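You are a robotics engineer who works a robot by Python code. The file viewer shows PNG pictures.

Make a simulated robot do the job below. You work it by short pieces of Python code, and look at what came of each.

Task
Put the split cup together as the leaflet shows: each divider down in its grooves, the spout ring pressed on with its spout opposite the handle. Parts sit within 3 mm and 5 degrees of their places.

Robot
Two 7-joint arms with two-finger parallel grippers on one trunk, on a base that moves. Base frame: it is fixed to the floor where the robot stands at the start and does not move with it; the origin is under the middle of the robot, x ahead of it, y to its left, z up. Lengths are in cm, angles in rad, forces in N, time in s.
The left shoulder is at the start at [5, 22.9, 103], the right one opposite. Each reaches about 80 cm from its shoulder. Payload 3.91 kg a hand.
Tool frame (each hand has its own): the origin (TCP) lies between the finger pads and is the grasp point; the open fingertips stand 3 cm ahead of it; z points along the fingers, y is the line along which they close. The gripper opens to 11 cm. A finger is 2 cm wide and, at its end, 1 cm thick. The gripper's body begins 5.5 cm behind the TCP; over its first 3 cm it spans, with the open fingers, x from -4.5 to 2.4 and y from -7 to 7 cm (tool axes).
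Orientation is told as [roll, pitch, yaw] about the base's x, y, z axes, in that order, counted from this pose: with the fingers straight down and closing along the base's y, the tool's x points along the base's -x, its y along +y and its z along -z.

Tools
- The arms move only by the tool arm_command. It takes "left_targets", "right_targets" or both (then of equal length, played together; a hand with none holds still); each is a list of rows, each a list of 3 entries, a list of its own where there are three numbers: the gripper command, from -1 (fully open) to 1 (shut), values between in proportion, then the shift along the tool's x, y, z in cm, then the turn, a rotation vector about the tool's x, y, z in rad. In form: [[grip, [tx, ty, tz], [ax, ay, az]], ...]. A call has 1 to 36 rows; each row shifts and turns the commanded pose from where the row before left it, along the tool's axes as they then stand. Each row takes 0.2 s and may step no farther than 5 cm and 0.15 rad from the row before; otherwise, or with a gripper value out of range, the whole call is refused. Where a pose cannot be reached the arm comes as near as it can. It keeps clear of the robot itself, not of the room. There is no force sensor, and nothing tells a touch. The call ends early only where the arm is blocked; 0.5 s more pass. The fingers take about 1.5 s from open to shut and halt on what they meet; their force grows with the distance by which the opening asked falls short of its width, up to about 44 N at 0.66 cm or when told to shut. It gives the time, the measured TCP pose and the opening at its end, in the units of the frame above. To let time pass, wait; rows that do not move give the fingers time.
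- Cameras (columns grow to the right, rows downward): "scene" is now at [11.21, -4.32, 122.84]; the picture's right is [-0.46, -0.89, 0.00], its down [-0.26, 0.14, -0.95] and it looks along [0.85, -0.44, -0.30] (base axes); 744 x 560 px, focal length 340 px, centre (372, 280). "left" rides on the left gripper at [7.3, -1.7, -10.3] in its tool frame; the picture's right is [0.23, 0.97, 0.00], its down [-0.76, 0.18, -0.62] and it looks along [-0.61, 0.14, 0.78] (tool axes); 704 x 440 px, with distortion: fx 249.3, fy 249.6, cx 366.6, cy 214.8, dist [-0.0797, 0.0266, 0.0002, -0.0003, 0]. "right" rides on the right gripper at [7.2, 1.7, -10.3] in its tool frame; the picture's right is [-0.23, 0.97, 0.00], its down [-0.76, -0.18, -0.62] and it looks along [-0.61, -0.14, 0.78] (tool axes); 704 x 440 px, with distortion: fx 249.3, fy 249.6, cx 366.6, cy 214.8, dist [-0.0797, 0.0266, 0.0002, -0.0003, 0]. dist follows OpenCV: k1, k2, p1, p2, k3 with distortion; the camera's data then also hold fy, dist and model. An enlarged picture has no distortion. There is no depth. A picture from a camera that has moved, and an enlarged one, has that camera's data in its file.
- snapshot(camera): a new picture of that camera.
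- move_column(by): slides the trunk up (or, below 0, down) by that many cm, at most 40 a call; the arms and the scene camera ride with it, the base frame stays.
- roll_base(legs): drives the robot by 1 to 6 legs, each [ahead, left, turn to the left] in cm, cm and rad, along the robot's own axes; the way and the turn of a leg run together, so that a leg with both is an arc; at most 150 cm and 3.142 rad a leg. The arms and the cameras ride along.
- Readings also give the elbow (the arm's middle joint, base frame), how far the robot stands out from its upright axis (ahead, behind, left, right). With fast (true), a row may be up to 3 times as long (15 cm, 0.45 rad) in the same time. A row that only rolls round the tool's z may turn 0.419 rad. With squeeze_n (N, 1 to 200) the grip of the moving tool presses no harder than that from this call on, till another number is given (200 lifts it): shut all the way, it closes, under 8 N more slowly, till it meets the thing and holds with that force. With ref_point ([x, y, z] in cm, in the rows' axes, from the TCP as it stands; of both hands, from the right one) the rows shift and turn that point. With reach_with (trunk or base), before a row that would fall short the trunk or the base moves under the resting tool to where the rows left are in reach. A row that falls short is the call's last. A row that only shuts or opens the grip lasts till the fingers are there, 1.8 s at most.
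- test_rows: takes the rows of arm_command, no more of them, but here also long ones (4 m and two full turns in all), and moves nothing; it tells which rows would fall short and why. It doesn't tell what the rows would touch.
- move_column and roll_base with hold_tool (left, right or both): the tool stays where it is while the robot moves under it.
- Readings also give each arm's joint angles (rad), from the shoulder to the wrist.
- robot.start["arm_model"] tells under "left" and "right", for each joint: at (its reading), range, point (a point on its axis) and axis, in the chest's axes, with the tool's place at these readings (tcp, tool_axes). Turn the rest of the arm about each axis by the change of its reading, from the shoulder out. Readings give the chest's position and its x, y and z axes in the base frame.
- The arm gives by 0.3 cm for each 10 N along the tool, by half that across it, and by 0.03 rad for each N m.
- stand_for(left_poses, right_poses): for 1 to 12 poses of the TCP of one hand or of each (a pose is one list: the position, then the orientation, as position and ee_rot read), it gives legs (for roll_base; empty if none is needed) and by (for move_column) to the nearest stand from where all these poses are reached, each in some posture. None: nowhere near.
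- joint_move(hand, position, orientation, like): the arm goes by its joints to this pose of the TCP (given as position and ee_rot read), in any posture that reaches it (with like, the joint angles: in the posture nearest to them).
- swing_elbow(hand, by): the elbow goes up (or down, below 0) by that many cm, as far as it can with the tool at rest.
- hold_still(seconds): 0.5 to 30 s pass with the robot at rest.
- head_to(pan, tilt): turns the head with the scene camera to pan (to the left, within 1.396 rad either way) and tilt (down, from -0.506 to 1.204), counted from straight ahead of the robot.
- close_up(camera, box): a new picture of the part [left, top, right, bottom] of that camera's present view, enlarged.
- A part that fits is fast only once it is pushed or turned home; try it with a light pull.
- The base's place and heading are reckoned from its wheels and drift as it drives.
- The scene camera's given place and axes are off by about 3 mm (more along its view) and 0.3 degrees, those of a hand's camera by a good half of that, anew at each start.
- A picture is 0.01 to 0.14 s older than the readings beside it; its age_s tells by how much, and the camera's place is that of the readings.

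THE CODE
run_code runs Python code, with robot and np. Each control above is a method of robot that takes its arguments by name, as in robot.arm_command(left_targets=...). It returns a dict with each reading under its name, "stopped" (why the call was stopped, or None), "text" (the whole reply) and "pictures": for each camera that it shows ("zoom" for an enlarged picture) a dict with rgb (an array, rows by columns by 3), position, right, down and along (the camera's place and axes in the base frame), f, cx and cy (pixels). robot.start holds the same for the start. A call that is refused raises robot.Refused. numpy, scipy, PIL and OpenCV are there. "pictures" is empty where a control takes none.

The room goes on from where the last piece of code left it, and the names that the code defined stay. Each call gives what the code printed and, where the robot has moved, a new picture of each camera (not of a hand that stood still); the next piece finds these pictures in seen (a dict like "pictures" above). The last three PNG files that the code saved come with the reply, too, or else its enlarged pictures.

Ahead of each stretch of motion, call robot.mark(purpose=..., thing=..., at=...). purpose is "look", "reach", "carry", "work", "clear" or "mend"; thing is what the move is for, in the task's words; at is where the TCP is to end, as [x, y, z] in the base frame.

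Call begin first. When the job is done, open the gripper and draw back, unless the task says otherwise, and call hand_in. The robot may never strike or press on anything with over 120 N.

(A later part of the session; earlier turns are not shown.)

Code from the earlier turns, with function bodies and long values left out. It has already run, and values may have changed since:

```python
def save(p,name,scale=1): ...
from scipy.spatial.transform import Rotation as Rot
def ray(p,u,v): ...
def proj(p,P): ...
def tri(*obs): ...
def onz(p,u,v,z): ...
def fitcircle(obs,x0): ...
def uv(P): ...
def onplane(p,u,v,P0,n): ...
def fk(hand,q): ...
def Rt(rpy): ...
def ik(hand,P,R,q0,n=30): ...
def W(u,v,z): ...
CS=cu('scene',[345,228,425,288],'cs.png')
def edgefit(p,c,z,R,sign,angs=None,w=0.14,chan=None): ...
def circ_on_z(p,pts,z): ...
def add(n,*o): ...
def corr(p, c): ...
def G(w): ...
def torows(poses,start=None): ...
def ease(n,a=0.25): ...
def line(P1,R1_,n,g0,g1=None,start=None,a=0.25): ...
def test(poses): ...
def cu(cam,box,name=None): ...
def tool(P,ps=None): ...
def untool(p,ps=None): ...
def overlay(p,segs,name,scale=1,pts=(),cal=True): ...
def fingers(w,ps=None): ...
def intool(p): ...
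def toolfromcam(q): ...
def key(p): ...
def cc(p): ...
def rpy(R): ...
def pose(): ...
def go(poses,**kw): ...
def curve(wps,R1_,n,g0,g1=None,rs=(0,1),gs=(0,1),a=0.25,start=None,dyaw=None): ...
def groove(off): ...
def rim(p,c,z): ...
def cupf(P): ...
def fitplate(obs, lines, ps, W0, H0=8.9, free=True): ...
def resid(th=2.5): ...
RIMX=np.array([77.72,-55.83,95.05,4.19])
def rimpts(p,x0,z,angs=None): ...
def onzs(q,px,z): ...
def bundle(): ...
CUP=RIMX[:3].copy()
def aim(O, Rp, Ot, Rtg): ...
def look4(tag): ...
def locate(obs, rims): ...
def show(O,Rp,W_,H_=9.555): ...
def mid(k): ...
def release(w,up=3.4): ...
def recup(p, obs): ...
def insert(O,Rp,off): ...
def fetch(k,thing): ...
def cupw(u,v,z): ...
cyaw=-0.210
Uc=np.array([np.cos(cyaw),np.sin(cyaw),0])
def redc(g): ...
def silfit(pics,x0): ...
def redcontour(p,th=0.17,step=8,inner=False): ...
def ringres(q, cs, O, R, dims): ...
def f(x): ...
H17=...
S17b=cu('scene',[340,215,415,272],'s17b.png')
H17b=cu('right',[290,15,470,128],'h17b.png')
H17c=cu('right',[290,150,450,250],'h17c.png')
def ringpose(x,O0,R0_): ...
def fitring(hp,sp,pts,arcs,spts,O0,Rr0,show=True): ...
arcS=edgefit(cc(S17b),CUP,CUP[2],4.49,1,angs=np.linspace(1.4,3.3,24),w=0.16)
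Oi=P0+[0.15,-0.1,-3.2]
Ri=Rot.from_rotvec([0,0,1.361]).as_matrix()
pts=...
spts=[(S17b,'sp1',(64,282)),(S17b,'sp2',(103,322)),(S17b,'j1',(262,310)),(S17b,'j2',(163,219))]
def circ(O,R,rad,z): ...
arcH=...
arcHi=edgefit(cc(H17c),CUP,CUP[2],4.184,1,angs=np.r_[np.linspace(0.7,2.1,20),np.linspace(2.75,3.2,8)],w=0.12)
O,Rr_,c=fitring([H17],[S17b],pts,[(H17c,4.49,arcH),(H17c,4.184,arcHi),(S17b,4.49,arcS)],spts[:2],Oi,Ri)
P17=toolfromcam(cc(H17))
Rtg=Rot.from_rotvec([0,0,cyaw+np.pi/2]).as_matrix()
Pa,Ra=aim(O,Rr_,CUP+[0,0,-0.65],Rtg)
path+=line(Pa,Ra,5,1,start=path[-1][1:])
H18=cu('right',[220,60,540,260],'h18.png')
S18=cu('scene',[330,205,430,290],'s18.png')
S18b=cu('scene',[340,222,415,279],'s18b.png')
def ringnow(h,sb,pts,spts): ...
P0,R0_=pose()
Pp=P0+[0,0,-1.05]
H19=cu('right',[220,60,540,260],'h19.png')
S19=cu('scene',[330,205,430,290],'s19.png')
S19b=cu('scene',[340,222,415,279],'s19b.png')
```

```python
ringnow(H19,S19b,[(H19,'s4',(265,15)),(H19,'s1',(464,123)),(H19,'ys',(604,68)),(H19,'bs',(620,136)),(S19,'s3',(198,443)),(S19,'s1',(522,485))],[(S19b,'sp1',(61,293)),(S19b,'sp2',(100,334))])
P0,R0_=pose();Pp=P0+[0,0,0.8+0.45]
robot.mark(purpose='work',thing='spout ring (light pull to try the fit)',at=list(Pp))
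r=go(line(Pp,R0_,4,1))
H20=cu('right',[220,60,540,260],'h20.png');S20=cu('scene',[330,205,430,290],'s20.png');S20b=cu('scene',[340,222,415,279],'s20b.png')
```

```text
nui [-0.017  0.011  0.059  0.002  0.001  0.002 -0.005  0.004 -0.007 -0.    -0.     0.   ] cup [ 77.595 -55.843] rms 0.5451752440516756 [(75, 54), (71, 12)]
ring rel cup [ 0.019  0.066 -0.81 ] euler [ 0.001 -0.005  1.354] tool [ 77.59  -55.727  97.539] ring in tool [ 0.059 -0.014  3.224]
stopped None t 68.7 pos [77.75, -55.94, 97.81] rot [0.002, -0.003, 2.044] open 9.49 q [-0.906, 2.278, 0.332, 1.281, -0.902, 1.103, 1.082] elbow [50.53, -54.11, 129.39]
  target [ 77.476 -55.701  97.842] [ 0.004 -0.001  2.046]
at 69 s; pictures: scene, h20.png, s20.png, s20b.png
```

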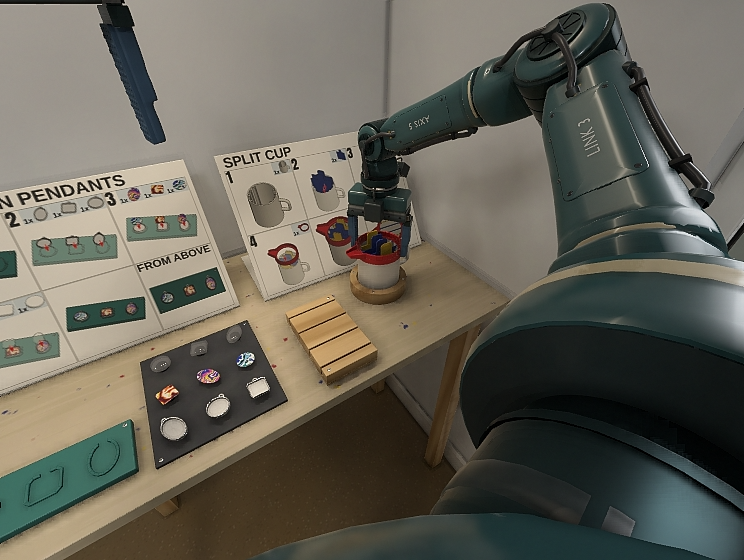

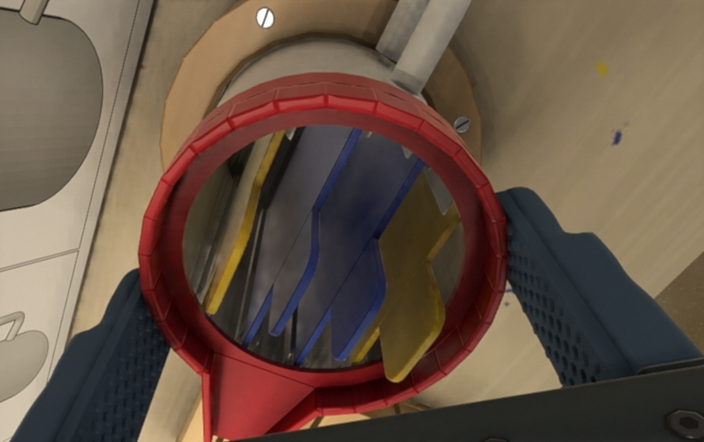

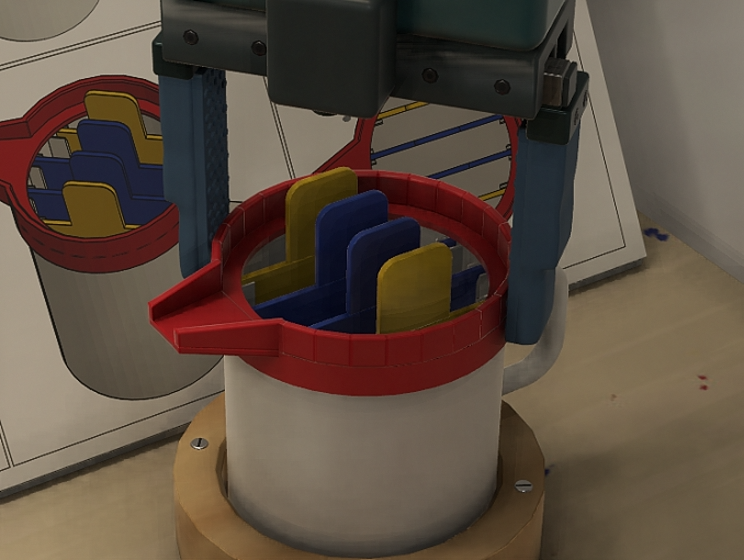

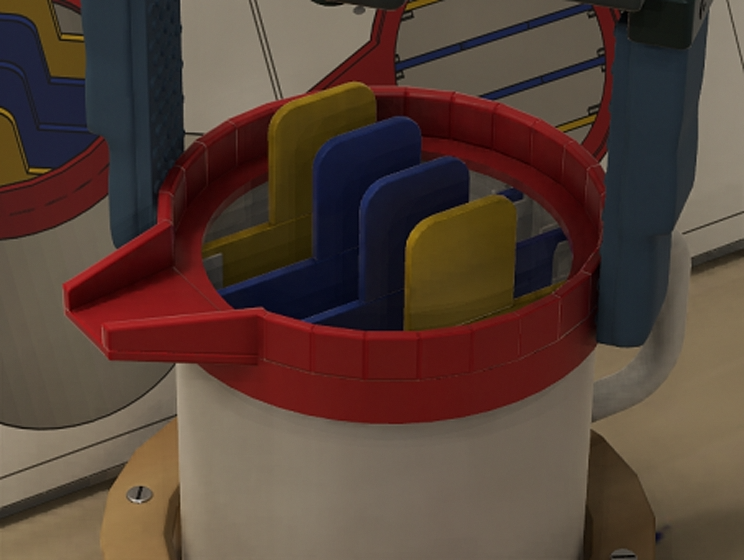

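```python
P0,R0_=pose();Pd=P0+[0,0,-0.5]
robot.mark(purpose='carry',thing='split cup',at=list(Pd))
r=go(line(Pd,R0_,2,1))
Pe=Pd+[-8,-1,16]
robot.mark(purpose='clear',thing='spout ring',at=list(Pe))
r=go([(-1,Pd,R0_)]+curve([Pd+[0,0,4],Pd+[-0.6,0,8],Pe],R0_,9,-1))
S21=cu('scene',[330,210,430,305],'s21.png');H21=cu('right',[180,0,480,200],'h21.png');L21=cu('left',[40,10,200,125],'l21.png')
```

```text
stopped None t 69.2 pos [77.68, -55.95, 97.57] rot [0.0, -0.001, 2.044] open 9.49 q [-0.908, 2.278, 0.33, 1.285, -0.904, 1.096, 1.084] elbow [50.24, -54.09, 129.16]
  target [ 77.476 -55.701  97.342] [ 0.004 -0.001  2.046]
stopped None t 71.8 pos [69.57, -56.76, 113.43] rot [0.003, 0.003, 2.043] open 11.0 q [-0.272, 2.169, 0.155, 1.508, -0.986, 1.464, 1.134] elbow [39.63, -56.28, 134.64]
  target [ 69.476 -56.701 113.342] [ 0.004 -0.001  2.046]
at 72 s; pictures: scene, right, s21.png, h21.png, l21.png
```

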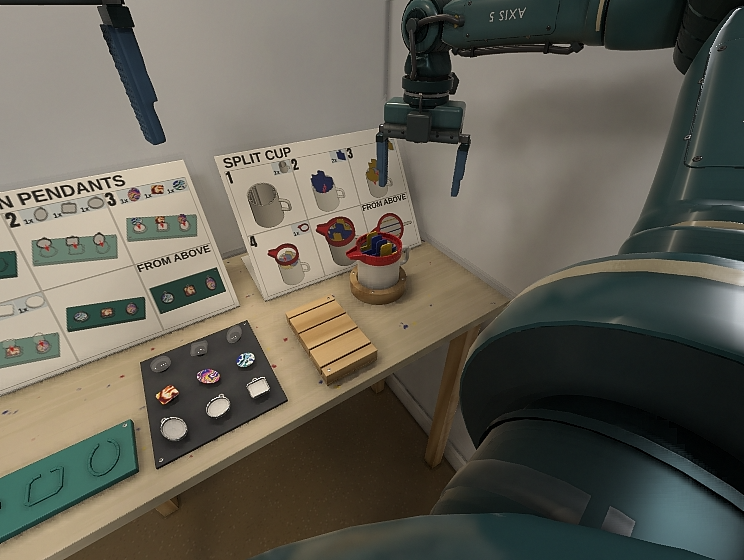

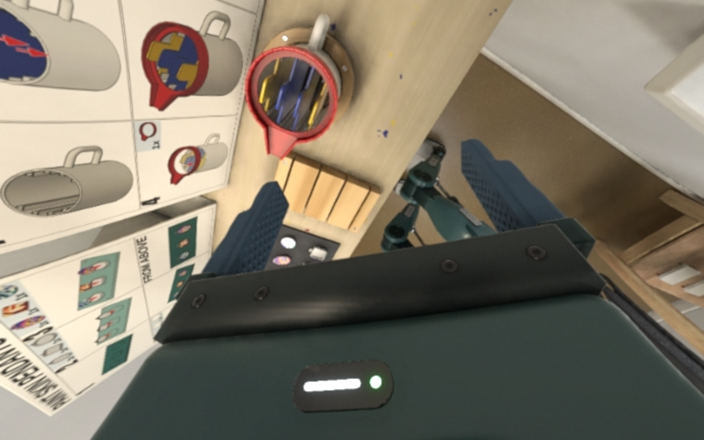

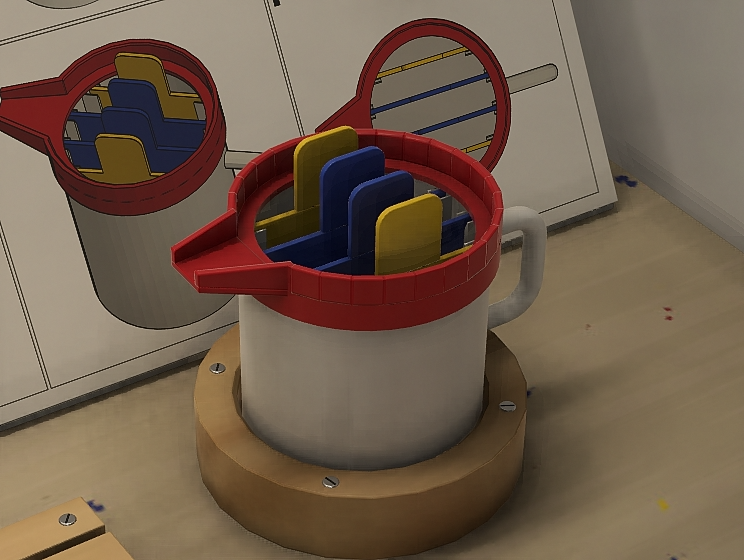

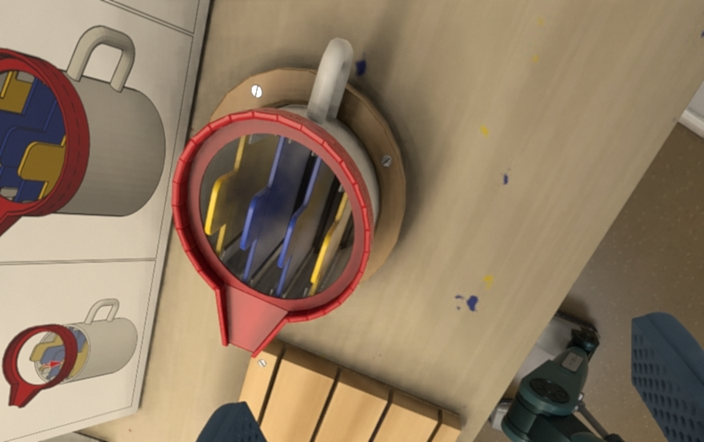

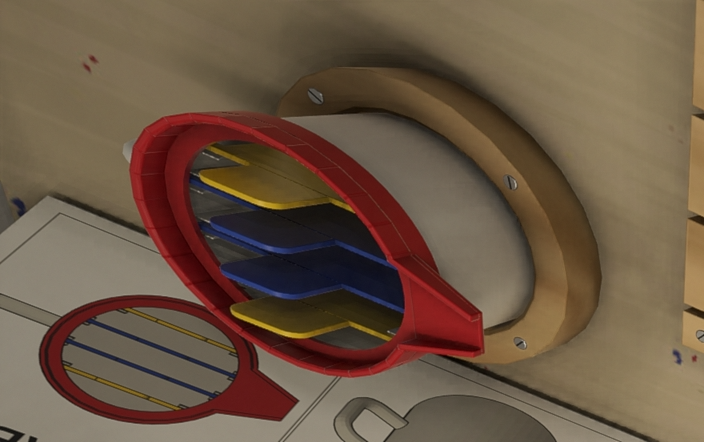

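```python
O,R=ringnow(H21,S21,[(H21,'s4',(257,91)),(H21,'s1',(387,161)),(H21,'ys',(485,131)),(H21,'bs',(506,179)),(H21,'blob',(472,303)),(S21,'s3',(217,368)),(S21,'s2',(330,483)),(S21,'s1',(507,406))],[(S21,'sp1',(173,248)),(S21,'sp2',(196,272)),(H21,'sp1',(225,345)),(H21,'sp2',(254,356))])
CUP[:2]=O[:2]
for off,q in [(2.6,(324,129)),(0.9,(351,150)),(-0.9,(380,175)),(-2.6,(408,199))]: print(off,cupf(onplane(cc(S21),*q,groove(off),Uc)))
print('handle',[cupf(onz(cc(H21),*q,CUP[2]-1.3)) for q in [(318,113),(339,52)]])
```

```text
nui [-0.044 -0.045  0.011  0.001 -0.     0.     0.006  0.002 -0.013 -0.     0.     0.   ] cup [ 77.595 -55.843] rms 0.596398261819631 [(42, 28), (52, 8)]
ring rel cup [ 0.036  0.032 -0.807] euler [ 0.006 -0.005  1.368] tool [ 69.672 -56.707 113.372] ring in tool [ 2.792 -7.564 19.03 ]
2.6 [2.6   0.008 2.826]
0.9 [ 0.9   -0.013  2.844]
-0.9 [-0.9   -0.015  2.79 ]
-2.6 [-2.6   -0.004  2.758]
handle [array([-0.187, -5.19 , -1.3  ]), array([-0.324, -7.775, -1.3  ])]
at 72 s; pictures: none, as the robot has not moved
```

Request:
hand_in()

```text
Handed in.
```

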